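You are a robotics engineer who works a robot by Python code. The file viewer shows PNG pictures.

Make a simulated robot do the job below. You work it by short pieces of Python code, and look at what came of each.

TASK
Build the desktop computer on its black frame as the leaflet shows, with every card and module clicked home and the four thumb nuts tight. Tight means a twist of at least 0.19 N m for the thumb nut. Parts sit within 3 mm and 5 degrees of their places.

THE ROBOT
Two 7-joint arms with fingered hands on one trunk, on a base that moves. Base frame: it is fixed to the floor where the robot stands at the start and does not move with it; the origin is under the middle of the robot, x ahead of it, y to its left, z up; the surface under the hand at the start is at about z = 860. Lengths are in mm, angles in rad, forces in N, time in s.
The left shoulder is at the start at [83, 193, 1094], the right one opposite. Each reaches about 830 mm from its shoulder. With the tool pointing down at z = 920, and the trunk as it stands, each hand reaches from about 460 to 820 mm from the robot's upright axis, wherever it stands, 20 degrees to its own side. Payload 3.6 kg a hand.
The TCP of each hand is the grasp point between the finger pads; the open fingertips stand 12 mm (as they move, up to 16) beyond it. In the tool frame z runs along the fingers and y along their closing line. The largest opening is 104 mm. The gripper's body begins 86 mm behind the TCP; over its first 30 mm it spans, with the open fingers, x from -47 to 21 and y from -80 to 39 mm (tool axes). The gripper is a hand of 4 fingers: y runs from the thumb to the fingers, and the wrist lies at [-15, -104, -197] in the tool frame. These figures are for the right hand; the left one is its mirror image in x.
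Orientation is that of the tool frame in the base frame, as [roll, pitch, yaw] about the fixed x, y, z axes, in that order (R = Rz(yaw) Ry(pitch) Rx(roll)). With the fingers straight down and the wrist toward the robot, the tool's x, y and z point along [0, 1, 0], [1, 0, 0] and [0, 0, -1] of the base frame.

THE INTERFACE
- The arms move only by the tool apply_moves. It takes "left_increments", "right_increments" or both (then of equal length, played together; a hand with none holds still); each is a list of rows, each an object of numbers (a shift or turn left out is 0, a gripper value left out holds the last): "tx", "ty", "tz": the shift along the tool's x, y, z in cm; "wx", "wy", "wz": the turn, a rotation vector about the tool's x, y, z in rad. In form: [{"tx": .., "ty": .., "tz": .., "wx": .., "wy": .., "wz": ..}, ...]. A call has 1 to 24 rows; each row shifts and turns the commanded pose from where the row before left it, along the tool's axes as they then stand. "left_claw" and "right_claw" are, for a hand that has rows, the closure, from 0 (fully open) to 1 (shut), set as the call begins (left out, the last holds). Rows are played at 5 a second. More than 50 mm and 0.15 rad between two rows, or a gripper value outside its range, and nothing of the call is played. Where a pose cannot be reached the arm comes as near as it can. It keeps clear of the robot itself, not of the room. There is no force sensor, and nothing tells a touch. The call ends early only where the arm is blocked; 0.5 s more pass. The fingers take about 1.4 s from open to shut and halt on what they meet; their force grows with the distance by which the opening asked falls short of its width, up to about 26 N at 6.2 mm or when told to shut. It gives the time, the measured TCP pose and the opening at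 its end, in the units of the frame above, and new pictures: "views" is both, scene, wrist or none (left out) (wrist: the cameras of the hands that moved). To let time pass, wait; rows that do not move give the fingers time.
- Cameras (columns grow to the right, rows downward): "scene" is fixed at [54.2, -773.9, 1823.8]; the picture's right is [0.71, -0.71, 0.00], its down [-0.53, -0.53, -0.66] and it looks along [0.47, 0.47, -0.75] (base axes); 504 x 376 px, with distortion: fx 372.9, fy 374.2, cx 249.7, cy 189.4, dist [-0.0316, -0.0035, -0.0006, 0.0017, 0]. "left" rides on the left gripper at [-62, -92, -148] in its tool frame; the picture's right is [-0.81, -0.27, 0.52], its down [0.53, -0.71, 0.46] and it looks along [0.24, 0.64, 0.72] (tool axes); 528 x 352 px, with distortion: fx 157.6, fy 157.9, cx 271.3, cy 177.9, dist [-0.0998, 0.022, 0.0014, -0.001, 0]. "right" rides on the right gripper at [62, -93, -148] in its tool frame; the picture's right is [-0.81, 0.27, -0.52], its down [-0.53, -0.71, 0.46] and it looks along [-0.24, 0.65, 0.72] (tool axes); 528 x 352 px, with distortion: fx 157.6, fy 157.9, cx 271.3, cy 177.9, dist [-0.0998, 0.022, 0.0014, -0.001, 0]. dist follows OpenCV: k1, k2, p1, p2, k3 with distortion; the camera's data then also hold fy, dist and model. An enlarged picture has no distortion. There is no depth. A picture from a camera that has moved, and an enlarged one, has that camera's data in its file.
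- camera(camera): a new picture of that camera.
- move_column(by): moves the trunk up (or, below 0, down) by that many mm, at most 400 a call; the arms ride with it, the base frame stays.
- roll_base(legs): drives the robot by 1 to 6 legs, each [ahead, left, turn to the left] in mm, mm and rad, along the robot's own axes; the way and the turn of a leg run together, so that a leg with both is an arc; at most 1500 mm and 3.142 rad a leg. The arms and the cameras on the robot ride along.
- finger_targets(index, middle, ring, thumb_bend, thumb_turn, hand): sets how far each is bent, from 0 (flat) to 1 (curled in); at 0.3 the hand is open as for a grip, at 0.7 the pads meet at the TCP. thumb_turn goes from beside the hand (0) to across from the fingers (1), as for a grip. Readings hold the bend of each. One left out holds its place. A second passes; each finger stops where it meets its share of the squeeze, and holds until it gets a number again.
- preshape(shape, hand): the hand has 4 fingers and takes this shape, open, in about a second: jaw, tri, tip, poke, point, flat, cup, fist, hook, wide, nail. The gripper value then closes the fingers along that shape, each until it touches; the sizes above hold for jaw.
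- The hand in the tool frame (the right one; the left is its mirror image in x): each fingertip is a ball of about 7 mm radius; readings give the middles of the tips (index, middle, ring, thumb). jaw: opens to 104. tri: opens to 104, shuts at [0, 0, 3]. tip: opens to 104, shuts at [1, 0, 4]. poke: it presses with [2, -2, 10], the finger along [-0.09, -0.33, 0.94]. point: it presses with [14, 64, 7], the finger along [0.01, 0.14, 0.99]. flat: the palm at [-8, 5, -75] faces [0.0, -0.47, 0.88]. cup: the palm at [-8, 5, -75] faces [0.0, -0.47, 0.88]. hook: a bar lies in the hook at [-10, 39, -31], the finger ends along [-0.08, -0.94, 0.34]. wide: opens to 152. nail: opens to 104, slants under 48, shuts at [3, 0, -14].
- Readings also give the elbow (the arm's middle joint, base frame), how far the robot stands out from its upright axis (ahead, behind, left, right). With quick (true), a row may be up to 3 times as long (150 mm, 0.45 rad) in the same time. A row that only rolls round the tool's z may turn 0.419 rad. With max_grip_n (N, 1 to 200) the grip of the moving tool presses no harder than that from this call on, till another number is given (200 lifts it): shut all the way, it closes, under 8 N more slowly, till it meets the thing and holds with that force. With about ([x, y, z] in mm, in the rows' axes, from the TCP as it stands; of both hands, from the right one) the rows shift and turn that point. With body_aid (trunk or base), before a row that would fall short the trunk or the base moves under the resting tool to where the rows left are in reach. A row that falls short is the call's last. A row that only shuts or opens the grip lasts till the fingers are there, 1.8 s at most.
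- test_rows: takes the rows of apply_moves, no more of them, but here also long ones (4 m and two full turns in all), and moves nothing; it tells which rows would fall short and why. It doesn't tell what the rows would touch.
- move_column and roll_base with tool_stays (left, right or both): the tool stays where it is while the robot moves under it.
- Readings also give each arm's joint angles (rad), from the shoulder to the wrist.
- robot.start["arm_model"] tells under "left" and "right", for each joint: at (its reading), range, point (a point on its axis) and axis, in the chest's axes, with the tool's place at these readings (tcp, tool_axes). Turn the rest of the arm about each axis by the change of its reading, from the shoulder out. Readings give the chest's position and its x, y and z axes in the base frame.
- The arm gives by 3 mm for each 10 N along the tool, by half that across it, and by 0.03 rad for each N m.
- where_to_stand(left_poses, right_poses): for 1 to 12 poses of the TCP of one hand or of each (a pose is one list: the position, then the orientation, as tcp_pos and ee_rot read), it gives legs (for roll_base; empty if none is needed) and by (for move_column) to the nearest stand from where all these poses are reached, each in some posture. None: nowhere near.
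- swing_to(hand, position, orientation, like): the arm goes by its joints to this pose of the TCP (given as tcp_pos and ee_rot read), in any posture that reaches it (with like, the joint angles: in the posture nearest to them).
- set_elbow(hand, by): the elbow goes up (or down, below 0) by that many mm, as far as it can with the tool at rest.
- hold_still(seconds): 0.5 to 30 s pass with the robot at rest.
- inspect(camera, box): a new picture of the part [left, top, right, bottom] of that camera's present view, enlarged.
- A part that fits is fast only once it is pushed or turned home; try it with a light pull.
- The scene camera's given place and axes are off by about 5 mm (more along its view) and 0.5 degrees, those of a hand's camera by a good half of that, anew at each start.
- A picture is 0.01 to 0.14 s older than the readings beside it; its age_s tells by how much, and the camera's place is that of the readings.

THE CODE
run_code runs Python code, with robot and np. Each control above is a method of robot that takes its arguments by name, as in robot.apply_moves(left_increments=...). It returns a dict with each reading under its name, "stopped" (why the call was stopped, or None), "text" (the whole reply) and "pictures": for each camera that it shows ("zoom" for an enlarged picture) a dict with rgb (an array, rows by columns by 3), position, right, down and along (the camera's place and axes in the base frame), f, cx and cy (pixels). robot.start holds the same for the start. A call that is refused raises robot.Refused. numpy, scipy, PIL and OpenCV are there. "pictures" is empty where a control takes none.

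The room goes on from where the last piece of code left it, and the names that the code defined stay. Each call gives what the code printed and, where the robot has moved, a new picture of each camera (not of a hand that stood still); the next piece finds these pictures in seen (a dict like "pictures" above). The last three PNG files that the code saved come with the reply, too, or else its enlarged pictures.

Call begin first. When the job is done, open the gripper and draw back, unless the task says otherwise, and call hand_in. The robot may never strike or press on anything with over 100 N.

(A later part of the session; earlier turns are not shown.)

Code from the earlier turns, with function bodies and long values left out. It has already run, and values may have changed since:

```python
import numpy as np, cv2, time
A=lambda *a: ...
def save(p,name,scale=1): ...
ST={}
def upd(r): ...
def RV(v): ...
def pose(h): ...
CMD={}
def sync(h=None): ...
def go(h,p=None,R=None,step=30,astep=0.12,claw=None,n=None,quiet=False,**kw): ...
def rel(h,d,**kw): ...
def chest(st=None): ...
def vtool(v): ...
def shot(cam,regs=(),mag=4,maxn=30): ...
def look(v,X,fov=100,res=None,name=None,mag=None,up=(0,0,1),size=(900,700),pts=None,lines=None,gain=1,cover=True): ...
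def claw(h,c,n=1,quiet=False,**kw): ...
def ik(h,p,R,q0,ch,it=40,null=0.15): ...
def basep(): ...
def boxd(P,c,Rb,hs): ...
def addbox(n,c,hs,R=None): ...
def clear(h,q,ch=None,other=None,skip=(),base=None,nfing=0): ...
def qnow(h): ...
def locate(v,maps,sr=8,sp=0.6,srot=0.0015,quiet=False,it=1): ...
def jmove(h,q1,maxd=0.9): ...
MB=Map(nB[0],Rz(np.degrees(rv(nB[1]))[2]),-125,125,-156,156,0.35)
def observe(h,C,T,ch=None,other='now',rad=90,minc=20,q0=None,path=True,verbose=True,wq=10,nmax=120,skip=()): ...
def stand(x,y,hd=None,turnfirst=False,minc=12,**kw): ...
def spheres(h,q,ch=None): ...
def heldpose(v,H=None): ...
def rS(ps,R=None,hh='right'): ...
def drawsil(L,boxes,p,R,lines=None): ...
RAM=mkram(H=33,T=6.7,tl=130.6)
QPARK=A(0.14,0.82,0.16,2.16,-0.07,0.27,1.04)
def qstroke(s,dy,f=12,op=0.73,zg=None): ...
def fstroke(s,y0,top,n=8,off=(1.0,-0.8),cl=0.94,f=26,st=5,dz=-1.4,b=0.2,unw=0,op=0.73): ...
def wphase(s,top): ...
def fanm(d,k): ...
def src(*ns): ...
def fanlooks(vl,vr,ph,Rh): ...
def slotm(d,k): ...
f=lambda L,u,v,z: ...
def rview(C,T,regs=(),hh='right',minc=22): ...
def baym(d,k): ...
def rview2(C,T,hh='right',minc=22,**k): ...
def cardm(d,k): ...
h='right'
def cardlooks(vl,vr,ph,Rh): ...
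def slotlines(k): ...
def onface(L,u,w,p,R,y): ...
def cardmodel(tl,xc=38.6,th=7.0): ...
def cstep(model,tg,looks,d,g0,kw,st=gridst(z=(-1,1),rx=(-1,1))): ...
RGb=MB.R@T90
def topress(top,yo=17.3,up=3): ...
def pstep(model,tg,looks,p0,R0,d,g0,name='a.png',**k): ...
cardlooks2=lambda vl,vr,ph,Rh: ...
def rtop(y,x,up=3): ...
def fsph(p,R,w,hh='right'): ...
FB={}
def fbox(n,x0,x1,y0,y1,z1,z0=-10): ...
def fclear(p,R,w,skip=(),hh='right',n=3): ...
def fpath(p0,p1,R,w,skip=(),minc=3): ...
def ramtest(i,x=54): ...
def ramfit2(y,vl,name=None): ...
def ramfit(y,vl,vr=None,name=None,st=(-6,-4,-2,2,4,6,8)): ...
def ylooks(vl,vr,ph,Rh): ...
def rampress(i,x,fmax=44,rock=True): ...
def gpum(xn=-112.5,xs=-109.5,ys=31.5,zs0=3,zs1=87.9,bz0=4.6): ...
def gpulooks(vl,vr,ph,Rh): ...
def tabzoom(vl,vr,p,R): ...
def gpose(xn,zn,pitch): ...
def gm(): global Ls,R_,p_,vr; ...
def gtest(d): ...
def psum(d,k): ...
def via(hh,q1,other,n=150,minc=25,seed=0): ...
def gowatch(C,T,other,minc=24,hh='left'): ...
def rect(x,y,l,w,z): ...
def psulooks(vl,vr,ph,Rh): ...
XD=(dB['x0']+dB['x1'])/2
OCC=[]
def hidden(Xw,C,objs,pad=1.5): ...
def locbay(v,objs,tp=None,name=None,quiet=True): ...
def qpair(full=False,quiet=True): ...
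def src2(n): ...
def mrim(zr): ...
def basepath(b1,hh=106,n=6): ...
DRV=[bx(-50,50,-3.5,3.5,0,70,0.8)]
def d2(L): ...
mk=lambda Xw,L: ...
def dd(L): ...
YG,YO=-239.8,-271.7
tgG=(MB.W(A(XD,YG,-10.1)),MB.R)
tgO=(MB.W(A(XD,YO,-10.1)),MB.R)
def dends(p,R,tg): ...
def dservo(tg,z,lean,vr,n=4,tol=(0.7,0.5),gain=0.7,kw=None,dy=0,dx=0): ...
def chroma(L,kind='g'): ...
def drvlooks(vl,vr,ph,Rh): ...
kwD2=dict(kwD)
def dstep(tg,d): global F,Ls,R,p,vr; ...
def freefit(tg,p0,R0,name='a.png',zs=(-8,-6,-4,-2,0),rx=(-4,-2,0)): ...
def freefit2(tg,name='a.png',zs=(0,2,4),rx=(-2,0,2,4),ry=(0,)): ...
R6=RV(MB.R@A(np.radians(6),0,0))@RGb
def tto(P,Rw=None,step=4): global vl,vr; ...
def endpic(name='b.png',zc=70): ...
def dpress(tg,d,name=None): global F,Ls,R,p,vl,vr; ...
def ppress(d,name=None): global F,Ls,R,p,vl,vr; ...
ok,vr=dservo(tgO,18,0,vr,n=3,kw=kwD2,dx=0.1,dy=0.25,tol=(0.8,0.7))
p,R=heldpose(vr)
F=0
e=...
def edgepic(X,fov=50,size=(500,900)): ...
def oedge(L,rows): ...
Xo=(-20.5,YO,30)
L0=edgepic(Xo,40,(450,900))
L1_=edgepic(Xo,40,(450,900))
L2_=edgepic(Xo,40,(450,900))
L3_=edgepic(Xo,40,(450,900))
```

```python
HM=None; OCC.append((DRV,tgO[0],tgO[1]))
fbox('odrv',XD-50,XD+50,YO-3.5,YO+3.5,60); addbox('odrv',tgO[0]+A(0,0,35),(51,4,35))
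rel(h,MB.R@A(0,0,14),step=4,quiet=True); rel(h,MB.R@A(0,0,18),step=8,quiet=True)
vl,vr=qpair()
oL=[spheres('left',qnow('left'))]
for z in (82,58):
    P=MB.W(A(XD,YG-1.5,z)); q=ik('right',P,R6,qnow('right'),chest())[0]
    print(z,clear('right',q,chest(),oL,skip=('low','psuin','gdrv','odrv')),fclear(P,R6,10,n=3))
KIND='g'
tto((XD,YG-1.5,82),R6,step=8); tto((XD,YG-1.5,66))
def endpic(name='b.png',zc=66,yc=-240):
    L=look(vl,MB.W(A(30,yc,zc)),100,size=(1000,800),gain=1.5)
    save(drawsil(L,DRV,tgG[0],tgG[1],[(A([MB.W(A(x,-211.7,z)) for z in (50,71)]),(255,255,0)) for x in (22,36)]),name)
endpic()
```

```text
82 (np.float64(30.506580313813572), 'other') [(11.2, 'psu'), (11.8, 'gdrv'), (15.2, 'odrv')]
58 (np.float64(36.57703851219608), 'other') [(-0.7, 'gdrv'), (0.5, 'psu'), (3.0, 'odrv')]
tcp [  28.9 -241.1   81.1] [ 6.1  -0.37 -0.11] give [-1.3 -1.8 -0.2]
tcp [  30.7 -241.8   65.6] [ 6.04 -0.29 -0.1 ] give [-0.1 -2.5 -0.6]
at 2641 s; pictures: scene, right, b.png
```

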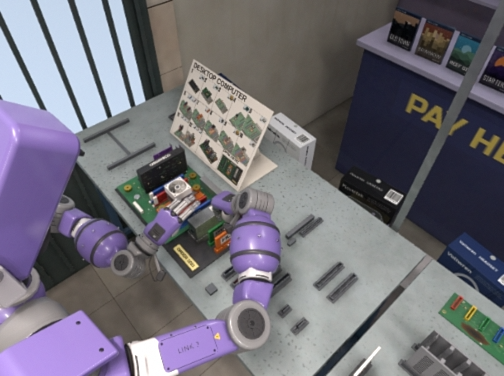

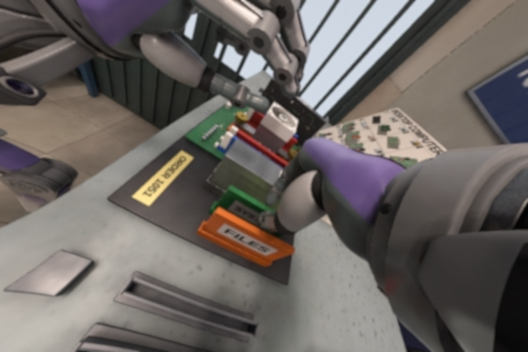

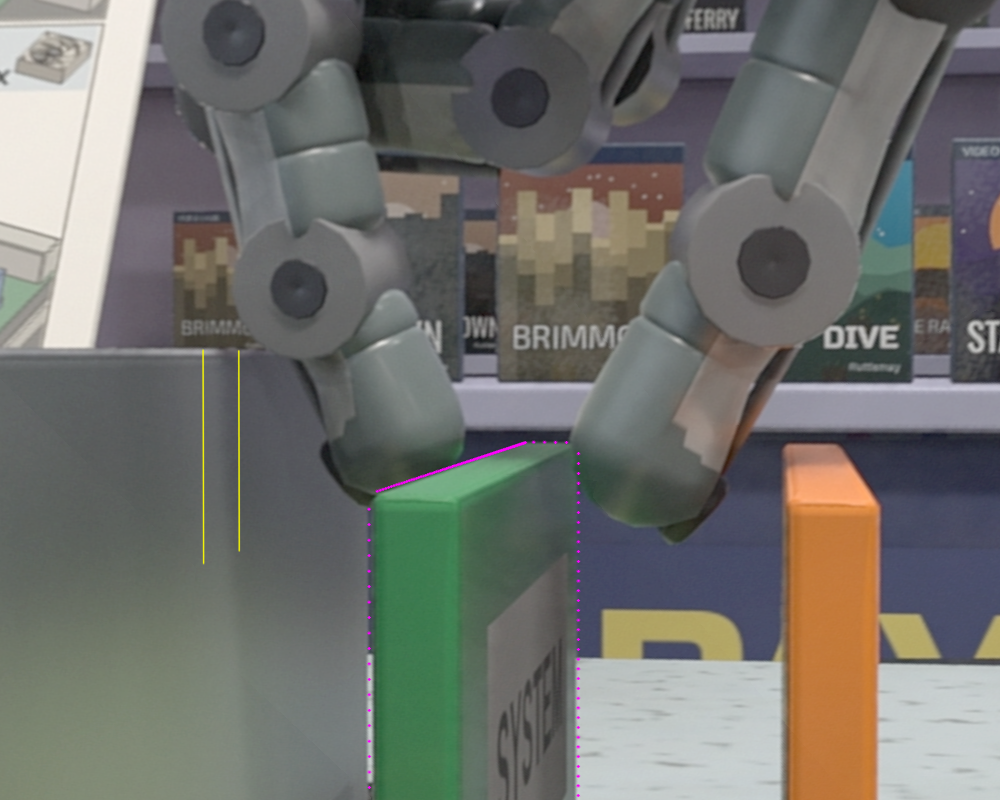

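```python
tto((30.5,YG-1.2,58.5))
Xg=(-20.5,YG,30)
def nudge(X,fov=40,size=(450,900),seq=(('thumb_bend',0.73),('index',0.73)),c=0.9,name='a.png'):
    Ls=[edgepic(X,fov,size)]
    for k,b in seq:
        upd(robot.finger_targets(hand='right',**{k:b})); print(k,A(ST['right_fingertips'])[[0,3]].tolist(),ST['right_bend']); Ls.append(edgepic(X,fov,size))
        claw(h,c,n=3,quiet=True,max_grip_n=3)
    Ls.append(edgepic(X,fov,size)); save(np.hstack([L.im for L in Ls]),name); return Ls
Ln=nudge(Xg)
def gedge(L,rows):
    a=L.im.astype(float); s=(a[...,1]-0.5*(a[...,0]+a[...,2]))/(a.sum(2)+30); out=[]
    for r in rows:
        m=s[r-4:r+5].mean(0); t=0.5*m.max(); i=np.where(m>t)[0]; out.append((int(i.min()),int(i.max())))
    return out
for L in Ln: print(gedge(L,(160,450,800)))
```

```text
tcp [  30.1 -240.9   58.8] [ 6.09 -0.36 -0.13] give [-0.5 -2.4 -0.3]
thumb_bend [[0.9, 13.1, 3.7], [0.5, -7.8, 2.0]] [0.65, 0.93, 0.95, 0.67, 1.0]
index [[1.7, 9.6, 4.0], [-0.9, -12.7, 2.7]] [0.69, 0.93, 0.95, 0.66, 1.0]
[(187, 369), (188, 263), (142, 313)]
[(187, 342), (189, 263), (142, 314)]
[(187, 367), (188, 262), (142, 313)]
[(187, 373), (188, 263), (142, 313)]
at 2645 s; pictures: scene, right, a.png
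```

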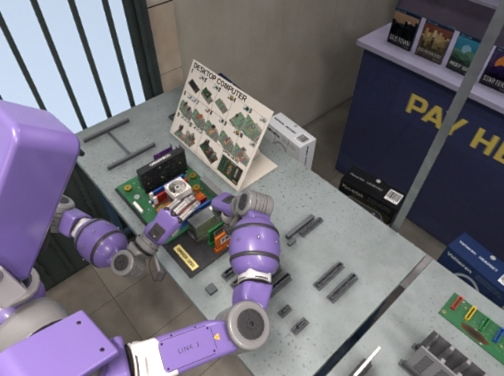

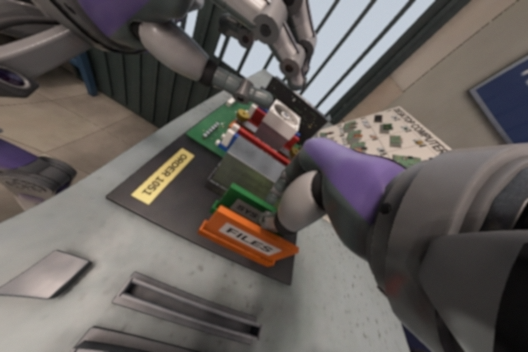

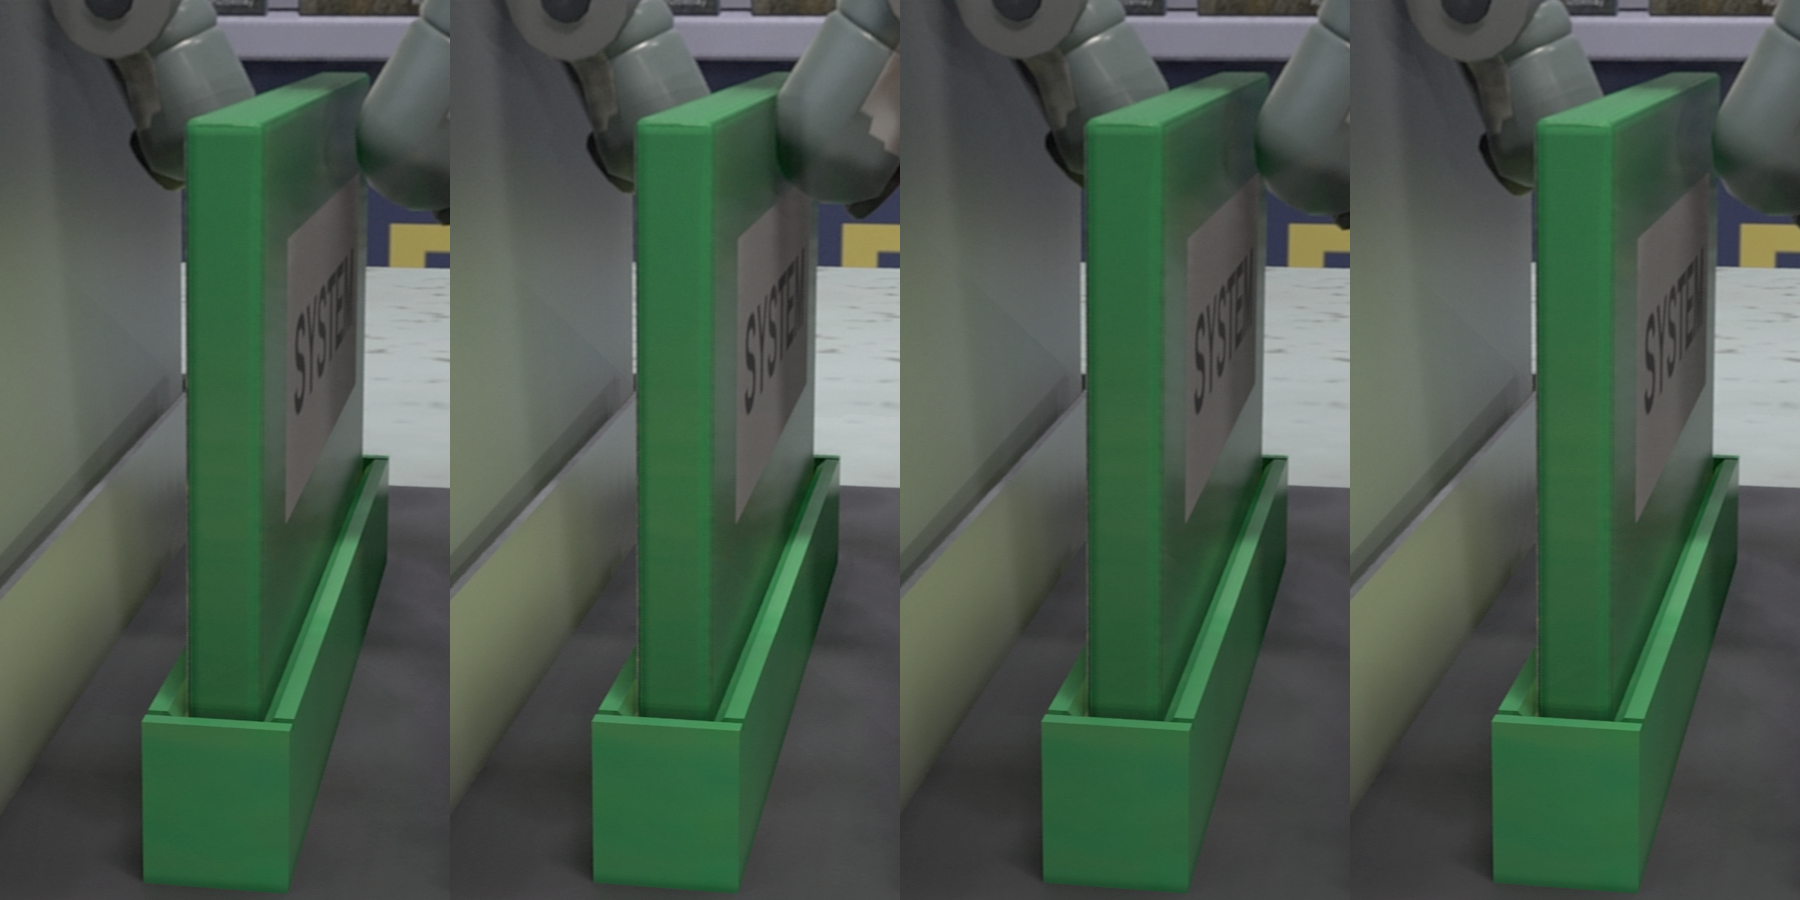

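```python
rel(h,MB.R@A(0,0,10),step=4,quiet=True); rel(h,MB.R@A(0,-1,16),step=8,quiet=True); rel(h,MB.R@A(0,-10,14),step=10,quiet=True)
go(h,MB.W(A(45,-320,135)),RGb,step=20,quiet=True); sync()
Q,c=via('left',QPARK,rS([CMD[h][0]],CMD[h][1]),minc=38); print(len(Q),c); assert c[0]>28
for q in Q: assert jmove('left',q)
sync()
for k,v_ in FB.items():
    c_=MB.R.T@(v_[0]-MB.p); print(k,(c_-v_[2]).round(1),(c_+v_[2]).round(1))
print(RAM)
```

```text
2 (np.float64(51.17428357088441), 'psuin')
l t2651 p [ 440.8 -191.7 1056.8] err [ 0.9  0.1 -0.8] [ 0.  -0.   0.1] w 28.3 q [ 1.06  0.66 -1.12  2.12 -1.01 -1.02  1.41] 
l t2652 p [ 446.3 -126.9 1097.5] err [ 0.5 -0.6 -0.7] [-0.1  0.  -0. ] w 28.3 q [ 0.96  0.88 -0.85  2.16 -0.96 -0.71  1.86] 
l t2653 p [ 418.3  -98.  1050.3] err [ 0.7 -0.4  0.2] [ 0.1 -0.3 -0. ] w 28.3 q [ 0.57  0.87 -0.37  2.16 -0.59 -0.23  1.52] 
l t2654 p [ 351.   -28.4 1078.1] err [-0.2 -0.1  0.4] [0.1 0.1 0.1] w 28.3 q [ 0.14  0.83  0.16  2.16 -0.04  0.26  1.01] 
fan [-30.  -89.3 -10. ] [ 30.  -29.3  89.2]
io [ 100.7 -149.5  -10. ] [121.3 -29.5  32. ]
ram0 [-67.   10.8 -10. ] [66.  17.8 41. ]
ram1 [-67.  -11.2 -10. ] [66.  -4.2 41. ]
ram2 [ -67.  -115.1  -10. ] [  66.  -108.1   41. ]
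ram3 [ -67.  -137.1  -10. ] [  66.  -130.1   41. ]
n1 [ 54.5 -70.6 -10. ] [ 76.5 -48.7  38.3]
n2 [-77.4 -70.7 -10. ] [-55.4 -48.7  38.3]
n3 [ 87.9   2.  -10. ] [109.9  24.   15. ]
n4 [-110.    99.5  -10. ] [-88.  121.5  15. ]
ycard [ 34.6 106.  -10. ] [112.  108.3  62.5]
ybr [109. 106. -10.] [112.5 120.5  70.3]
yport [ 93. 107. -10.] [110. 120.  36.]
sink [-48.  97. -10.] [-13. 132.  19.]
pcard [ 27.6 135.  -10. ] [105.  137.3  62.5]
pbr [102. 135. -10.] [105.5 149.5  70.3]
gpu [-65.  49. -10.] [104.  83. 101.]
gbr [102.  49. -10.] [107.  84. 108.]
psu [ -45.7 -211.7  -10. ] [ 104.3 -171.7   71. ]
gdrv [ -20.5 -243.3  -10. ] [  79.5 -236.3   60. ]
odrv [ -20.5 -275.2  -10. ] [  79.5 -268.2   60. ]
[(array([  6. ,   0. , -16.5]), array([60.5,  3.5, 16.5]), 1.2), (array([-60.5,   0. , -16.5]), array([ 6. ,  3.5, 16.5]), 1.2), (array([  0.  ,   0.  , -36.35]), array([65.3 ,  0.8 ,  3.35]), 0.3)]
at 2654 s; pictures: scene, right, left
```

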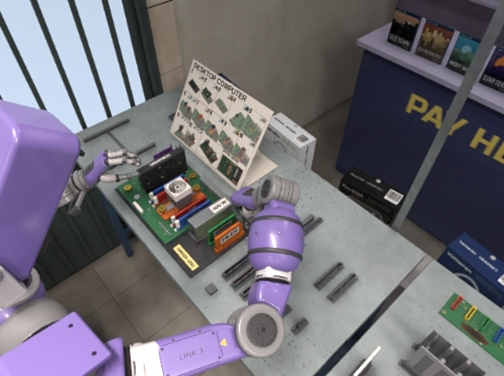

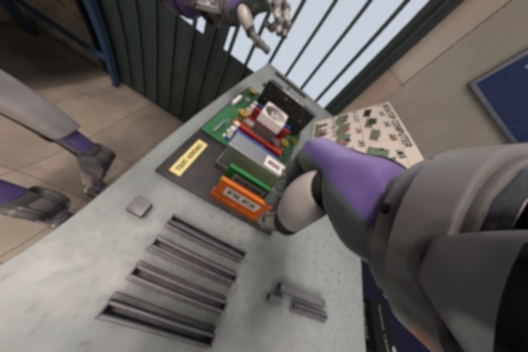

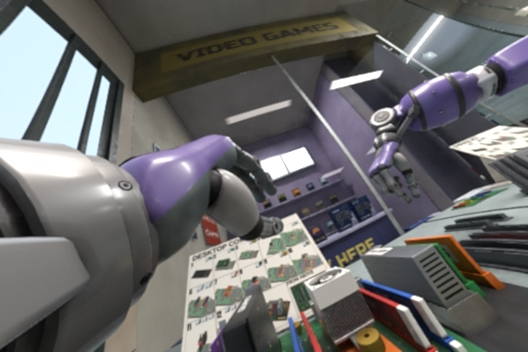

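```python
def tsph(p,R,g=7.5):
    S=[(0,-g-7,3.4,7.5),(0,-g-11,-5,7.5),(0,-g-16,-16,9.5),(0,-g-18,-27,9),(0,-g-22,-42,12),(0,-40,-62,20),(-5,-48,-85,28),(-8,-50,-105,33)]
    for x in (9,-8,-25): S+=[(x,33,-40,11),(x,18,-39,9),(x,6,-39,10),(x,-3,-50,9)]
    S+=[(-12,18,-80,30),(-30,18,-80,20),(5,18,-80,20)]
    S=A(S); return np.c_[p+S[:,:3]@R.T,S[:,3]]
def sclear(S,n=4,skip=()): return sorted((round(float((boxd(S[:,:3],*b)-S[:,3]).min()),1),k) for k,b in FB.items() if k not in skip)[:n]
for lean in (0,-5,-10):
  Rl=RV(MB.R@A(np.radians(lean),0,0))@RGb
  for x in (52,60):
    for z in (42,39):
        print(lean,x,z,sclear(tsph(MB.W(A(x,-132.5,z)),Rl,7.5)))
upd(robot.finger_targets(thumb_bend=0.5,hand='right'))
upd(robot.finger_targets(index=0.95,middle=0.95,ring=0.95,hand='right'))
upd(robot.finger_targets(thumb_bend=0.645,hand='right')); print(ST['right_fingertips'],ST['right_bend'])
```

```text
0 52 42 [(2.4, 'ram3'), (4.2, 'psu'), (5.5, 'fan'), (24.4, 'ram2')]
0 52 39 [(1.9, 'psu'), (2.4, 'ram3'), (5.5, 'fan'), (24.4, 'ram2')]
0 60 42 [(2.4, 'ram3'), (4.2, 'psu'), (12.3, 'fan'), (24.4, 'ram2')]
0 60 39 [(1.9, 'psu'), (2.4, 'ram3'), (12.3, 'fan'), (24.4, 'ram2')]
-5 52 42 [(2.6, 'ram3'), (3.7, 'fan'), (7.2, 'psu'), (24.6, 'ram2')]
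-5 52 39 [(2.6, 'ram3'), (3.7, 'fan'), (6.3, 'psu'), (24.6, 'ram2')]
-5 60 42 [(2.6, 'ram3'), (7.2, 'psu'), (11.1, 'fan'), (24.6, 'ram2')]
-5 60 39 [(2.6, 'ram3'), (6.3, 'psu'), (11.1, 'fan'), (24.6, 'ram2')]
-10 52 42 [(2.5, 'fan'), (2.8, 'ram3'), (9.3, 'psu'), (24.8, 'ram2')]
-10 52 39 [(2.5, 'fan'), (2.8, 'ram3'), (9.3, 'psu'), (24.1, 'ram2')]
-10 60 42 [(2.8, 'ram3'), (9.3, 'psu'), (10.3, 'fan'), (24.8, 'ram2')]
-10 60 39 [(2.8, 'ram3'), (9.3, 'psu'), (10.3, 'fan'), (24.1, 'ram2')]
[[4.5, -5.3, -2.8], [-8.3, -10.4, -46.7], [-25.0, -12.8, -55.1], [-0.6, -18.8, 3.1]] [0.75, 0.94, 0.95, 0.62, 1.0]
at 2658 s; pictures: scene, right
```

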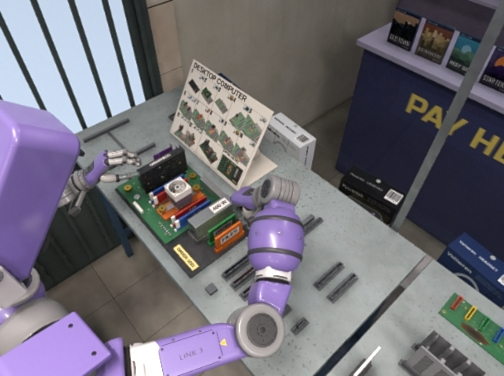

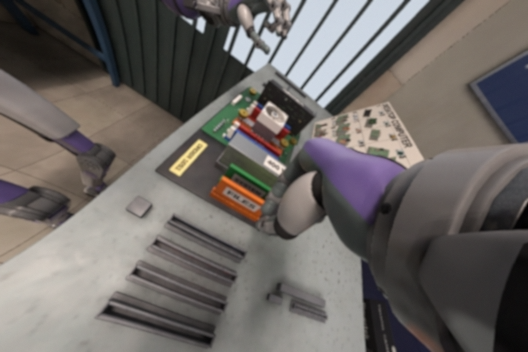

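```python
upd(robot.finger_targets(thumb_bend=0.45,hand='right')); upd(robot.hold_still(seconds=1)); print(ST['right_fingertips'],ST['right_bend'])
upd(robot.finger_targets(index=0.95,hand='right')); upd(robot.hold_still(seconds=2)); print(ST['right_fingertips'],ST['right_bend'])
upd(robot.finger_targets(thumb_bend=0.645,hand='right')); upd(robot.hold_still(seconds=2)); print(ST['right_fingertips'],ST['right_bend'])
```

```text
[[4.5, -5.3, -2.8], [-9.1, -10.9, -48.6], [-24.9, -13.9, -55.1], [-4.8, -40.3, 4.1]] [0.75, 0.95, 0.95, 0.35, 1.0]
[[3.5, -7.6, -4.7], [-9.1, -10.9, -48.6], [-24.9, -13.9, -55.1], [-3.8, -42.1, 2.9]] [0.76, 0.95, 0.95, 0.46, 1.0]
[[3.5, -7.6, -4.7], [-9.1, -10.9, -48.6], [-24.9, -13.9, -55.1], [-1.3, -18.0, 3.1]] [0.76, 0.95, 0.95, 0.64, 1.0]
at 2667 s; pictures: scene
```

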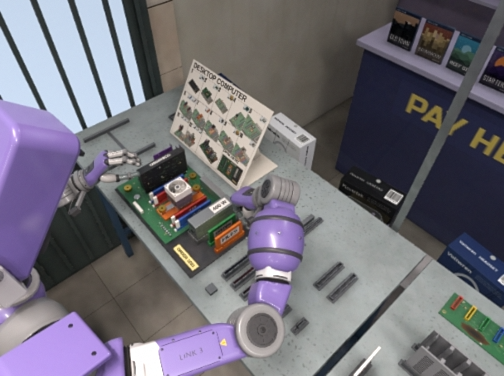

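```python
claw(h,0.42,n=3,max_grip_n=3); upd(robot.hold_still(seconds=0.5))
upd(robot.finger_targets(thumb_bend=0.645,hand='right')); upd(robot.hold_still(seconds=1.5)); print(ST['right_fingertips'],ST['right_bend'])
def tsph2(p,R,gt,gi):
    g=gt; S=[(0,-g-7,3.4,7.5),(0,-g-11,-5,7.5),(0,-g-16,-16,9.5),(0,-g-18,-27,9),(0,-g-22,-42,12),(0,-40,-62,20),(-5,-48,-85,28),(-8,-50,-105,33)]
    g=gi; x=1; S+=[(x,g+7,3.8,7.5),(x,g+10,-3,7.5),(x,g+14,-12,9.5),(x,g+15,-22,9),(x,g+17,-33,11),(x,g+12,-50,11)]
    for x in (-8,-25): S+=[(x,33,-40,11),(x,18,-39,9),(x,6,-39,10),(x,-3,-50,9)]
    S+=[(-12,18,-80,30),(-30,18,-80,20),(5,18,-80,20)]
    S=A(S); return np.c_[p+S[:,:3]@R.T,S[:,3]]
ft=A(ST['right_fingertips']); gi=ft[0,1]-7; gt=-ft[3,1]-7
for lean in (0,-4):
  Rl=RV(MB.R@A(np.radians(lean),0,0))@RGb
  for x in (52,56):
    for z in (60,41): print(lean,x,z,sclear(tsph2(MB.W(A(x,-132.5,z)),Rl,gt,gi),5))
```

```text
right claw 0.42 w 59.8 [[-0.8, 37.1, 4.1], [-7.7, -3.0, -47.2], [-25.1, -7.4, -55.3], [0.3, -38.4, 3.9]] [0.46, 0.93, 0.95, 0.48, 1.0] 
[[-0.8, 37.1, 4.1], [-7.7, -3.0, -47.2], [-25.1, -7.4, -55.3], [2.9, -14.7, 3.2]] [0.46, 0.93, 0.95, 0.65, 1.0]
0 52 60 [(6.8, 'psu'), (10.3, 'fan'), (11.1, 'ram3'), (12.3, 'ram2'), (23.2, 'n1')]
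0 52 41 [(2.6, 'ram3'), (3.3, 'psu'), (5.2, 'ram2'), (10.0, 'fan'), (13.8, 'n1')]
0 56 60 [(6.8, 'psu'), (11.1, 'ram3'), (12.3, 'ram2'), (14.3, 'fan'), (23.0, 'n1')]
0 56 41 [(2.6, 'ram3'), (3.3, 'psu'), (5.2, 'ram2'), (13.5, 'n1'), (14.0, 'fan')]
-4 52 60 [(8.4, 'psu'), (10.0, 'fan'), (10.2, 'ram2'), (12.1, 'ram3'), (22.1, 'n1')]
-4 52 41 [(2.8, 'ram3'), (4.8, 'ram2'), (6.4, 'psu'), (10.0, 'fan'), (11.4, 'n1')]
-4 56 60 [(8.4, 'psu'), (10.2, 'ram2'), (12.1, 'ram3'), (14.0, 'fan'), (21.9, 'n1')]
-4 56 41 [(2.8, 'ram3'), (4.8, 'ram2'), (6.4, 'psu'), (11.1, 'n1'), (14.0, 'fan')]
at 2672 s; pictures: scene, right
```

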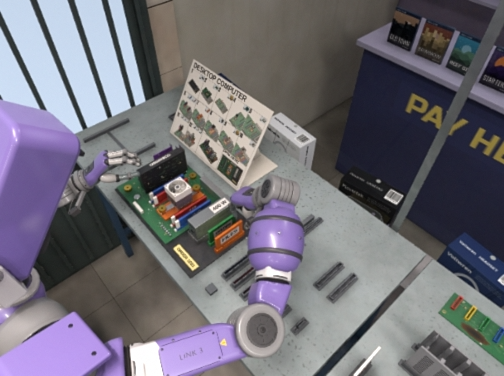

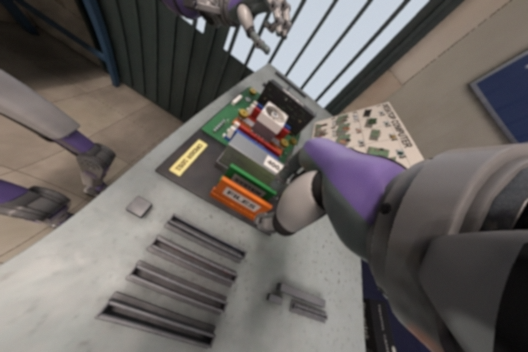

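```python
o=basepath((-115,-160,4)); print(o)
if min(min(a[0],b[0]) for a,b in o)>20: stand(-115,-160,4); sync(); print(basep(),(MB.R.T@(pose('right')[0]-MB.p)).round())
Rm4=RV(MB.R@A(np.radians(-3),0,0))@RGb
Ps=[MB.W(A(54,-132.5,z)) for z in (125,80,41)]
other=rS(Ps,Rm4)
o=observe('left',MB.W(A(-195,-122,66)),MB.W(A(0,-122,15)),other=other,minc=28,verbose=False,path=False)
for x in o[:4]: print('cam',(MB.R.T@(x[4]-MB.p)).round(),x[1].round(2),x[5])
```

```text
[[(88, 'gpu'), (73, 'odrv')], [(76, 'gpu'), (70, 'odrv')], [(70, 'gpu'), (66, 'psuin')], [(70, 'gpu'), (60, 'psuin')], [(70, 'gpu'), (59, 'psuin')], [(75, 'gpu'), (59, 'psuin')]]
base [-112.1   -158.7      4.011] t 2673.8 out [633.0, 260.0, 501.0, 418.0] 
[-112.1   -158.7      4.011] [  37. -195.  134.]
cam [-195. -122.   66.] [ 0.46  0.14 -0.55  2.11 -0.68 -0.22  0.  ] (np.float64(30.37735808648729), 'cool2')
cam [-195. -122.   66.] [ 0.71  0.4  -0.84  2.12 -1.03 -0.46  0.48] (np.float64(33.694575105091815), 'other')
cam [-195. -122.   66.] [ 0.72  0.46 -0.88  2.1  -1.27 -0.55  0.94] (np.float64(31.61835299565781), 'cool2')
cam [-195.  -99.   83.] [ 0.53  0.32 -0.61  2.18 -1.03 -0.53  0.61] (np.float64(30.48036742346558), 'cool2')
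at 2674 s; pictures: scene, right, left
```

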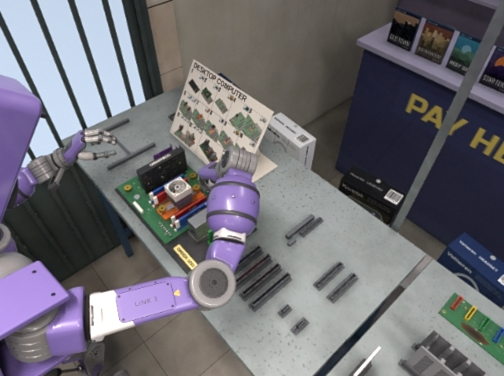

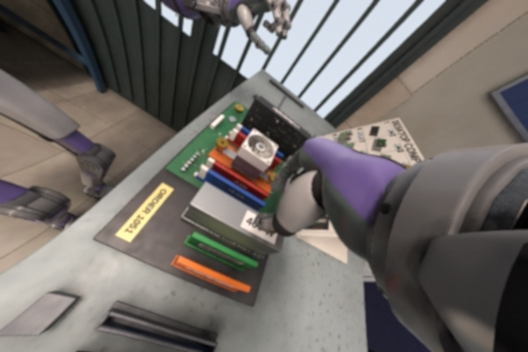

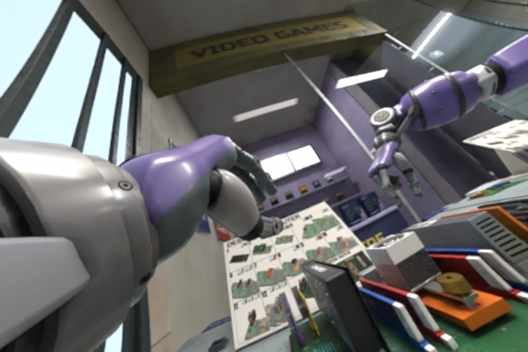

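```python
go(h,MB.W(A(56,-134,122)),Rm4,step=15,quiet=True)
vr=shot('right',[MB.pts()],2.5,maxn=6); locate(vr,[MB]); pt,Rt=vtool(vr); print((MB.R.T@(pt-MB.p)).round(1),(pt-pose(h)[0]).round(1))
go(h,CMD[h][0]+MB.W(A(56,-132.5,80))-pt,None,step=10,quiet=True); sync()
Q,c=via('left',o[1][1],rS([CMD[h][0]],CMD[h][1]),minc=30); print(len(Q),c); assert c[0]>24
for q in Q: assert jmove('left',q)
sync()
vl=shot('left'); save(look(vl,MB.W(A(-30,-122,45)),150,size=(1100,950),gain=1.3).im,'a.png')
```

```text
loc right n [61] inl 51 e0.86 d [0.27 0.41 0.45] [ 0.03  0.04 -0.16] sd [0.29 0.24 0.19]
[  56.5 -133.3  122.9] [0.4 0.2 1.4]
2 (np.float64(35.87208647510327), 'cool2')
l t2678 p [ 411.3   25.5 1092.6] err [ 2.1  0.5 -0.5] [-0.1 -0.1  0. ] w 28.3 q [ 0.47  0.57 -0.16  2.17 -0.51  0.    0.95] 
l t2680 p [ 403.  -149.  1033.7] err [-0.2  0.3  0.1] [ 0.2 -0.2  0.2] w 28.3 q [ 0.7   0.39 -0.84  2.11 -1.03 -0.45  0.47]
at 2680 s; pictures: scene, right, left, a.png
```

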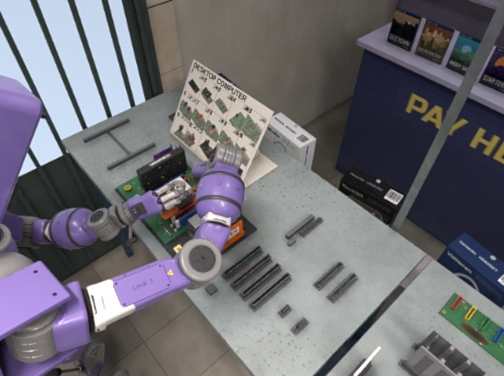

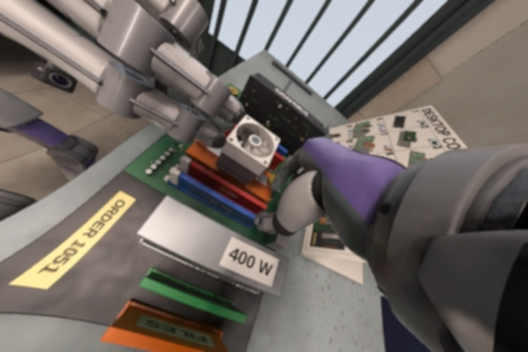

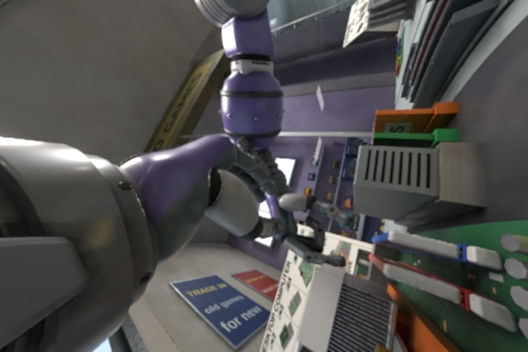

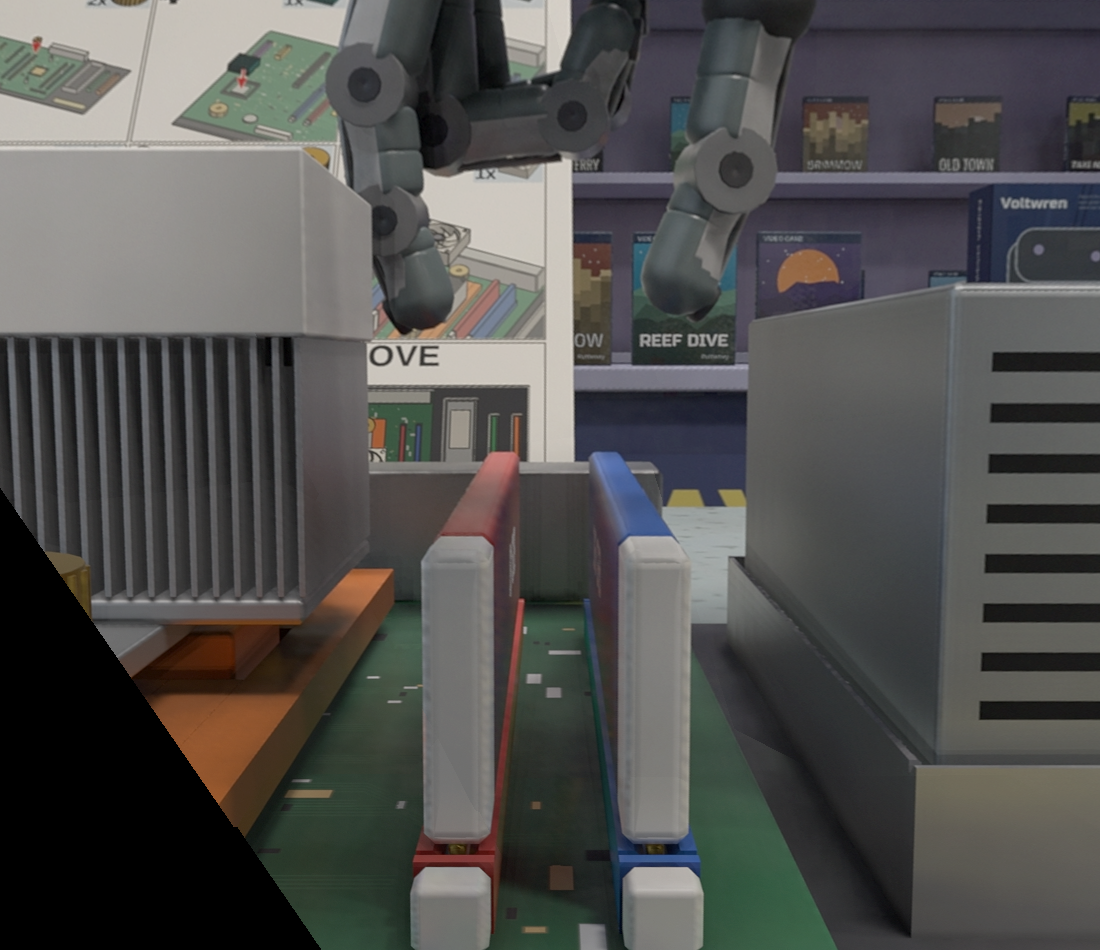

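```python
def rpos():
    global vr
    vr=shot('right',[MB.pts()],2.5,maxn=6); locate(vr,[MB],quiet=True); pt,Rt=vtool(vr); b=MB.R.T@(pt-MB.p)
    print('tcp',b.round(1),'enc',(MB.R.T@(pose(h)[0]-MB.p)).round(1)); return b
b=rpos()
rel(h,MB.R@(A(56,-132.5,56)-b),step=6,quiet=True); b=rpos()
rel(h,MB.R@(A(56,-132.5,47)-b),step=4,quiet=True); b=rpos()
vl=shot('left'); save(look(vl,MB.W(A(10,-125,48)),120,size=(1200,900),gain=1.3).im,'a.png')
```

```text
tcp [  54.7 -132.    80.1] enc [  55.1 -131.7   81.1]
tcp [  57.3 -133.2   55.5] enc [  57.3 -134.4   56. ]
tcp [  54.3 -131.2   47.1] enc [  54.9 -131.7   47.5]
at 2682 s; pictures: scene, right, a.png
```

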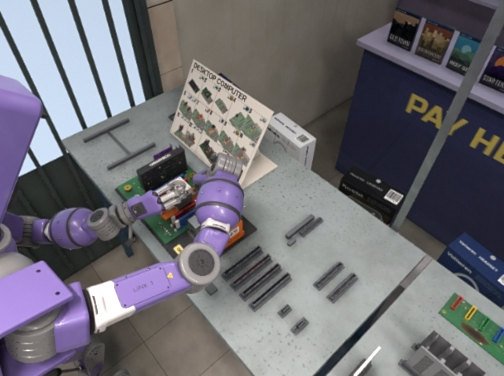

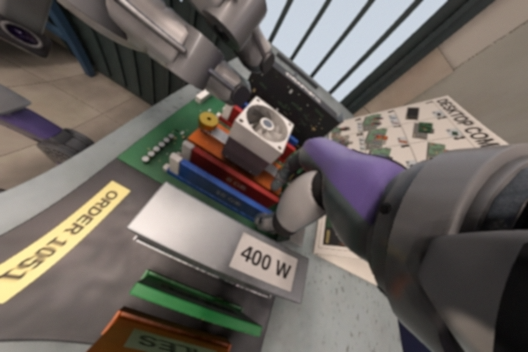

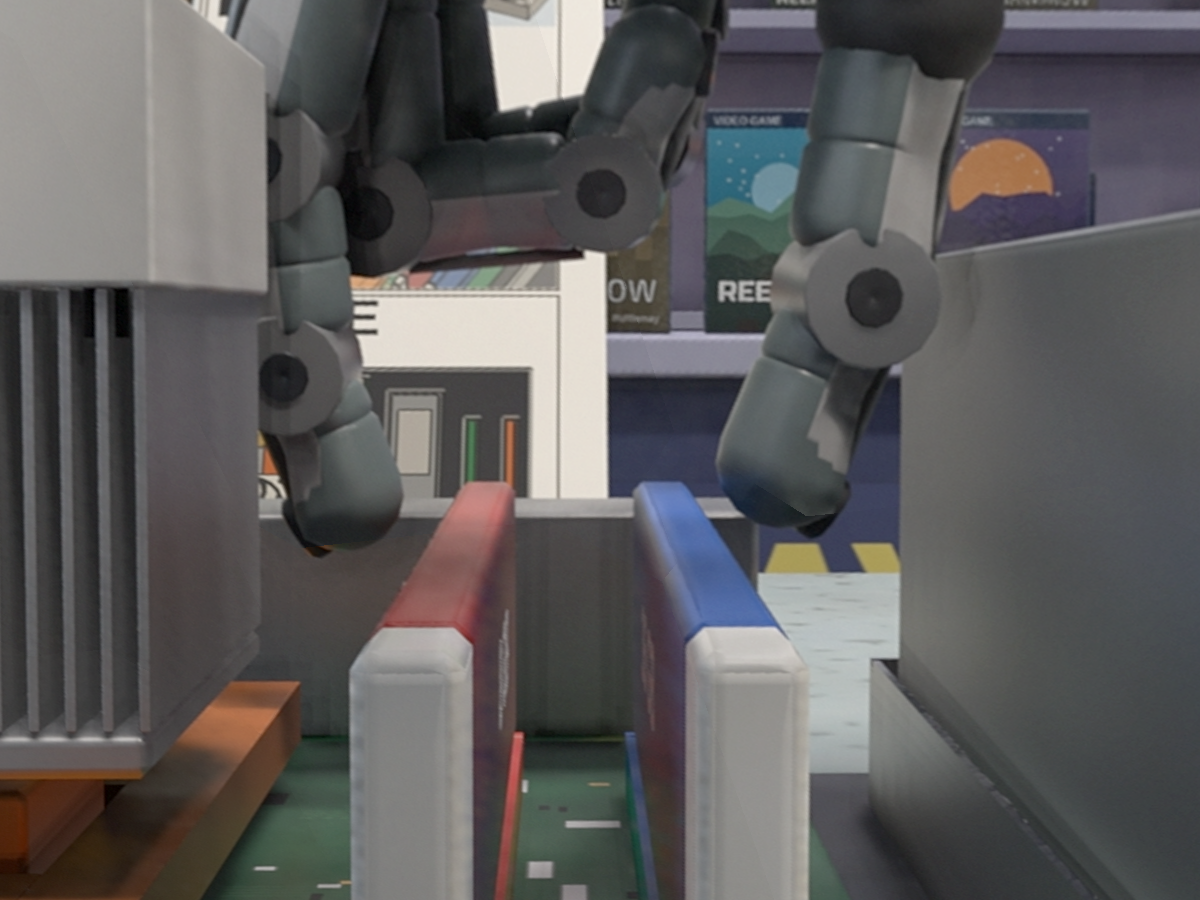

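```python
rel(h,MB.R@A(0,-0.5,-7.5),step=4,quiet=True); b=rpos()
def rpic(y,x=-67,z=26,fov=36,size=(430,800)):
    return look(shot('left'),MB.W(A(x,y,z+4)),fov,size=size,gain=1.3)
def wedge(L,rows,thr=135):
    a=L.im.astype(float); g=a.min(2); out=[]
    for r in rows:
        m=g[r-3:r+4].mean(0); c=len(m)//2; t=0.55*np.median(m[c-15:c+15])
        i=c
        while i>0 and m[i]>t: i-=1
        j=c
        while j<len(m)-1 and m[j]>t: j+=1
        out.append((i,j))
    return out
ims=[rpic(-133.6)]
for bnd in (0.66,0.668,0.676):
    upd(robot.finger_targets(thumb_bend=bnd,hand='right')); print(bnd,ST['right_fingertips'][3],ST['right_bend'][3]); ims.append(rpic(-133.6))
    e0=wedge(ims[0],(330,))[0]; e1=wedge(ims[-1],(330,))[0]; print(e0,e1)
    if abs(e1[0]-e0[0])>6: break
save(np.hstack([L.im for L in ims]),'a.png')
```

```text
tcp [  54.5 -132.1   38.9] enc [  52.9 -132.3   39.3]
0.66 [3.1, -12.8, 3.0] 0.66
(160, 349) (161, 348)
0.668 [3.1, -12.8, 3.0] 0.67
(160, 349) (161, 348)
0.676 [3.0, -12.7, 2.8] 0.67
(160, 349) (161, 348)
at 2686 s; pictures: scene, right, a.png
```

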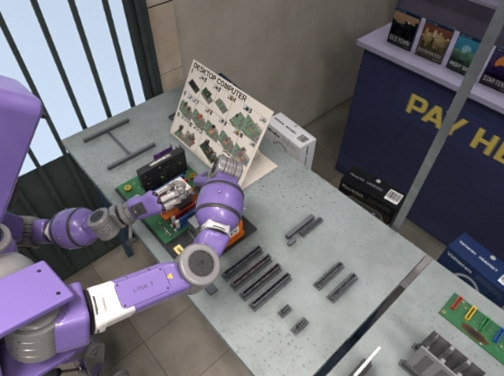

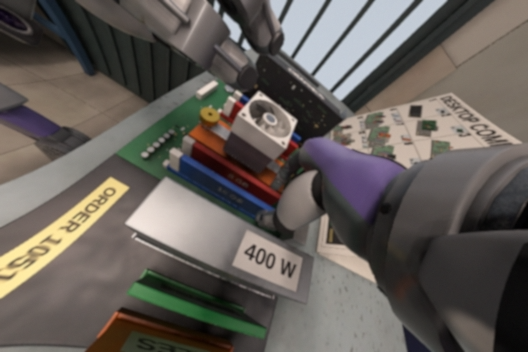

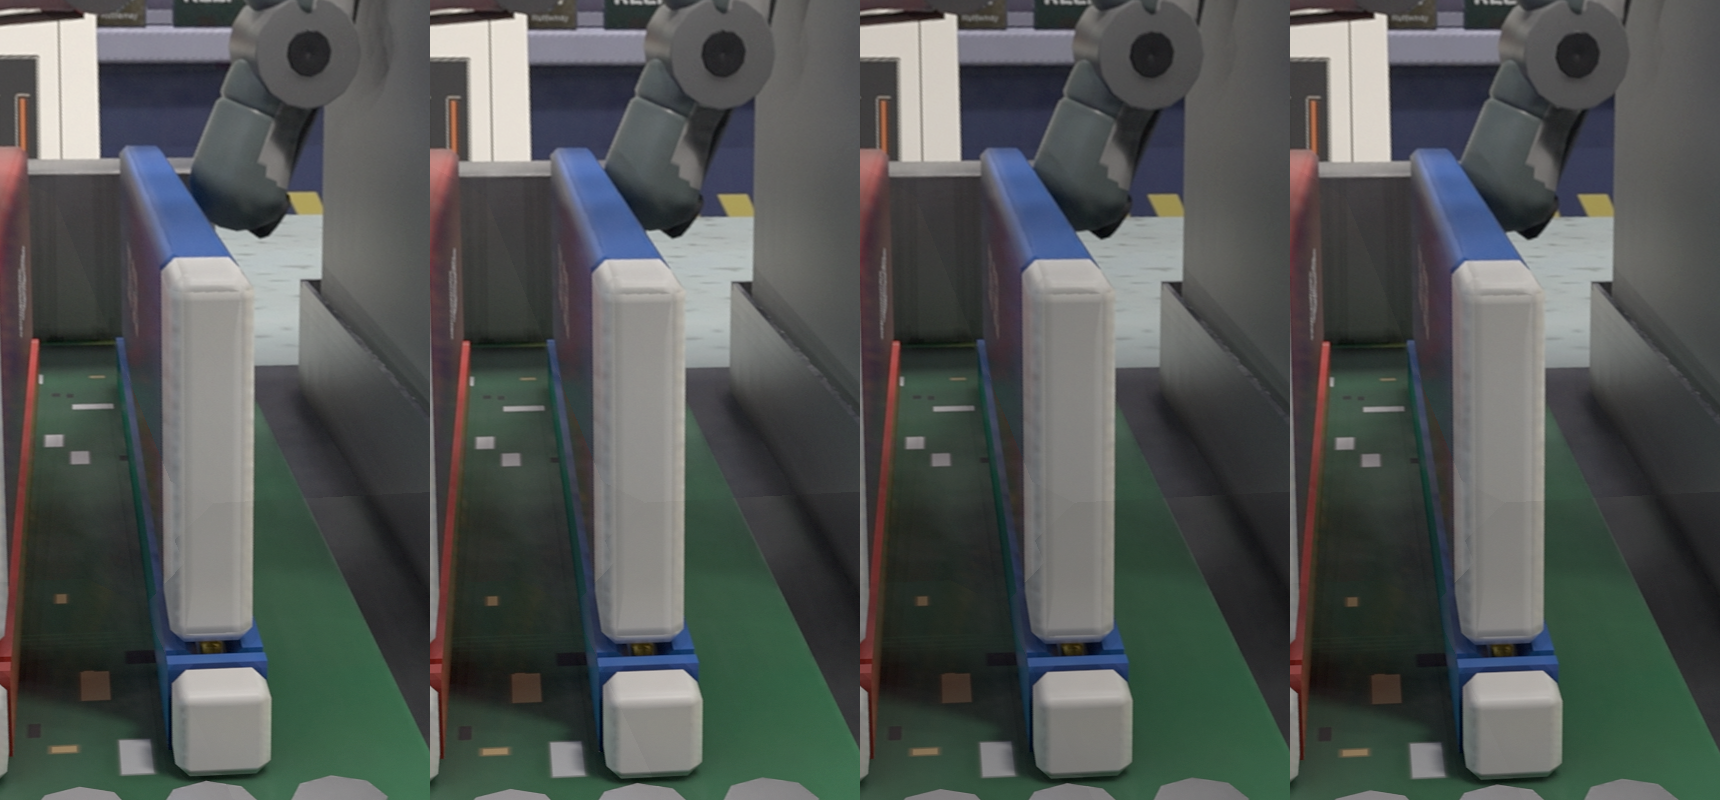

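```python
ims=ims[:1]
for bnd in (0.69,0.72):
    upd(robot.finger_targets(thumb_bend=bnd,hand='right')); print(bnd,ST['right_fingertips'][3],ST['right_bend'][3]); ims.append(rpic(-133.6))
    e0=wedge(ims[0],(330,))[0]; e1=wedge(ims[-1],(330,))[0]; print(e0,e1)
    if abs(e1[0]-e0[0])>6: break
save(np.hstack([L.im for L in ims]),'a.png')
```

```text
0.69 [1.8, -8.8, 2.8] 0.69
(160, 349) (128, 347)
at 2687 s; pictures: scene, right, a.png
```

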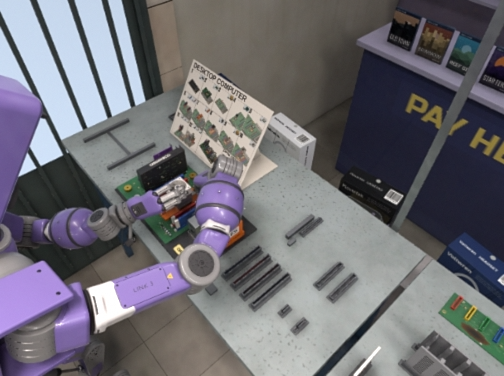

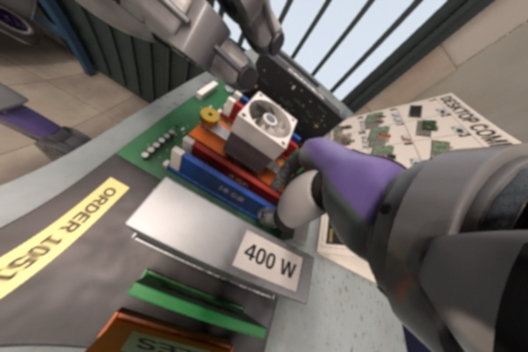

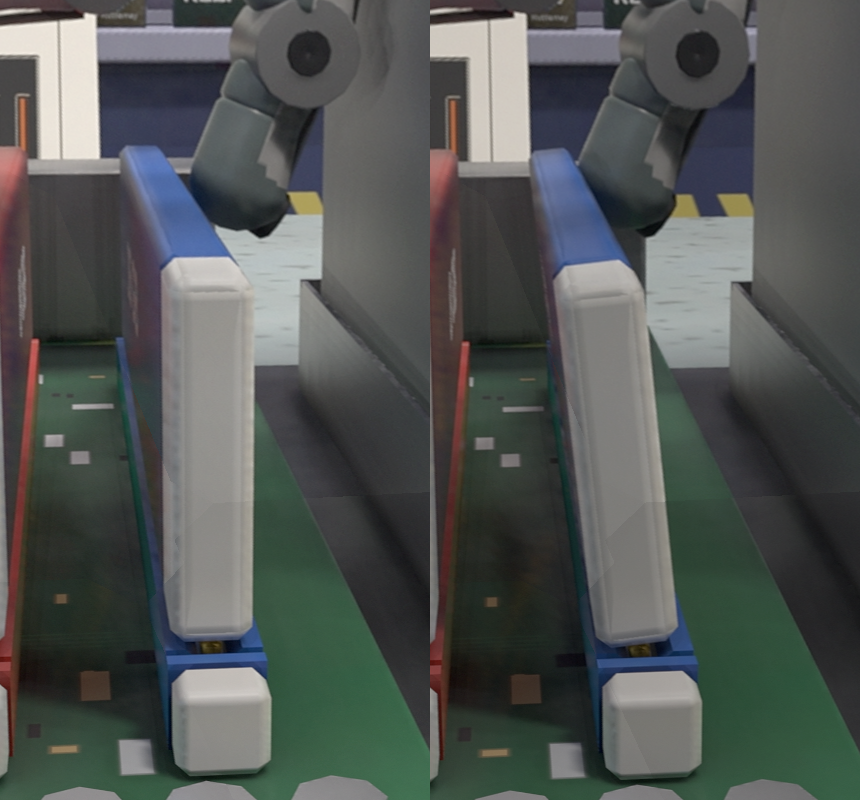

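```python
def tabpic(y,fov=16): return look(shot('left'),MB.W(A(-66,y,7)),fov,size=(640,500),gain=1.8)
T1=tabpic(-133.6)
upd(robot.finger_targets(thumb_bend=0.645,hand='right')); upd(robot.hold_still(seconds=1.0)); print(ST['right_fingertips'][3])
T2=tabpic(-133.6); T3=tabpic(-111.6); La=rpic(-133.6)
print(wedge(La,(330,600)),wedge(ims[0],(330,600)),wedge(ims[1],(330,600)))
save(np.hstack([T1.im,T2.im,T3.im]),'a.png'); save(np.hstack([ims[0].im,ims[1].im,La.im]),'b.png')
```

```text
[3.2, -14.4, 3.2]
[(128, 347), (160, 247)] [(160, 349), (165, 253)] [(128, 347), (159, 246)]
at 2689 s; pictures: scene, right, a.png, b.png
```

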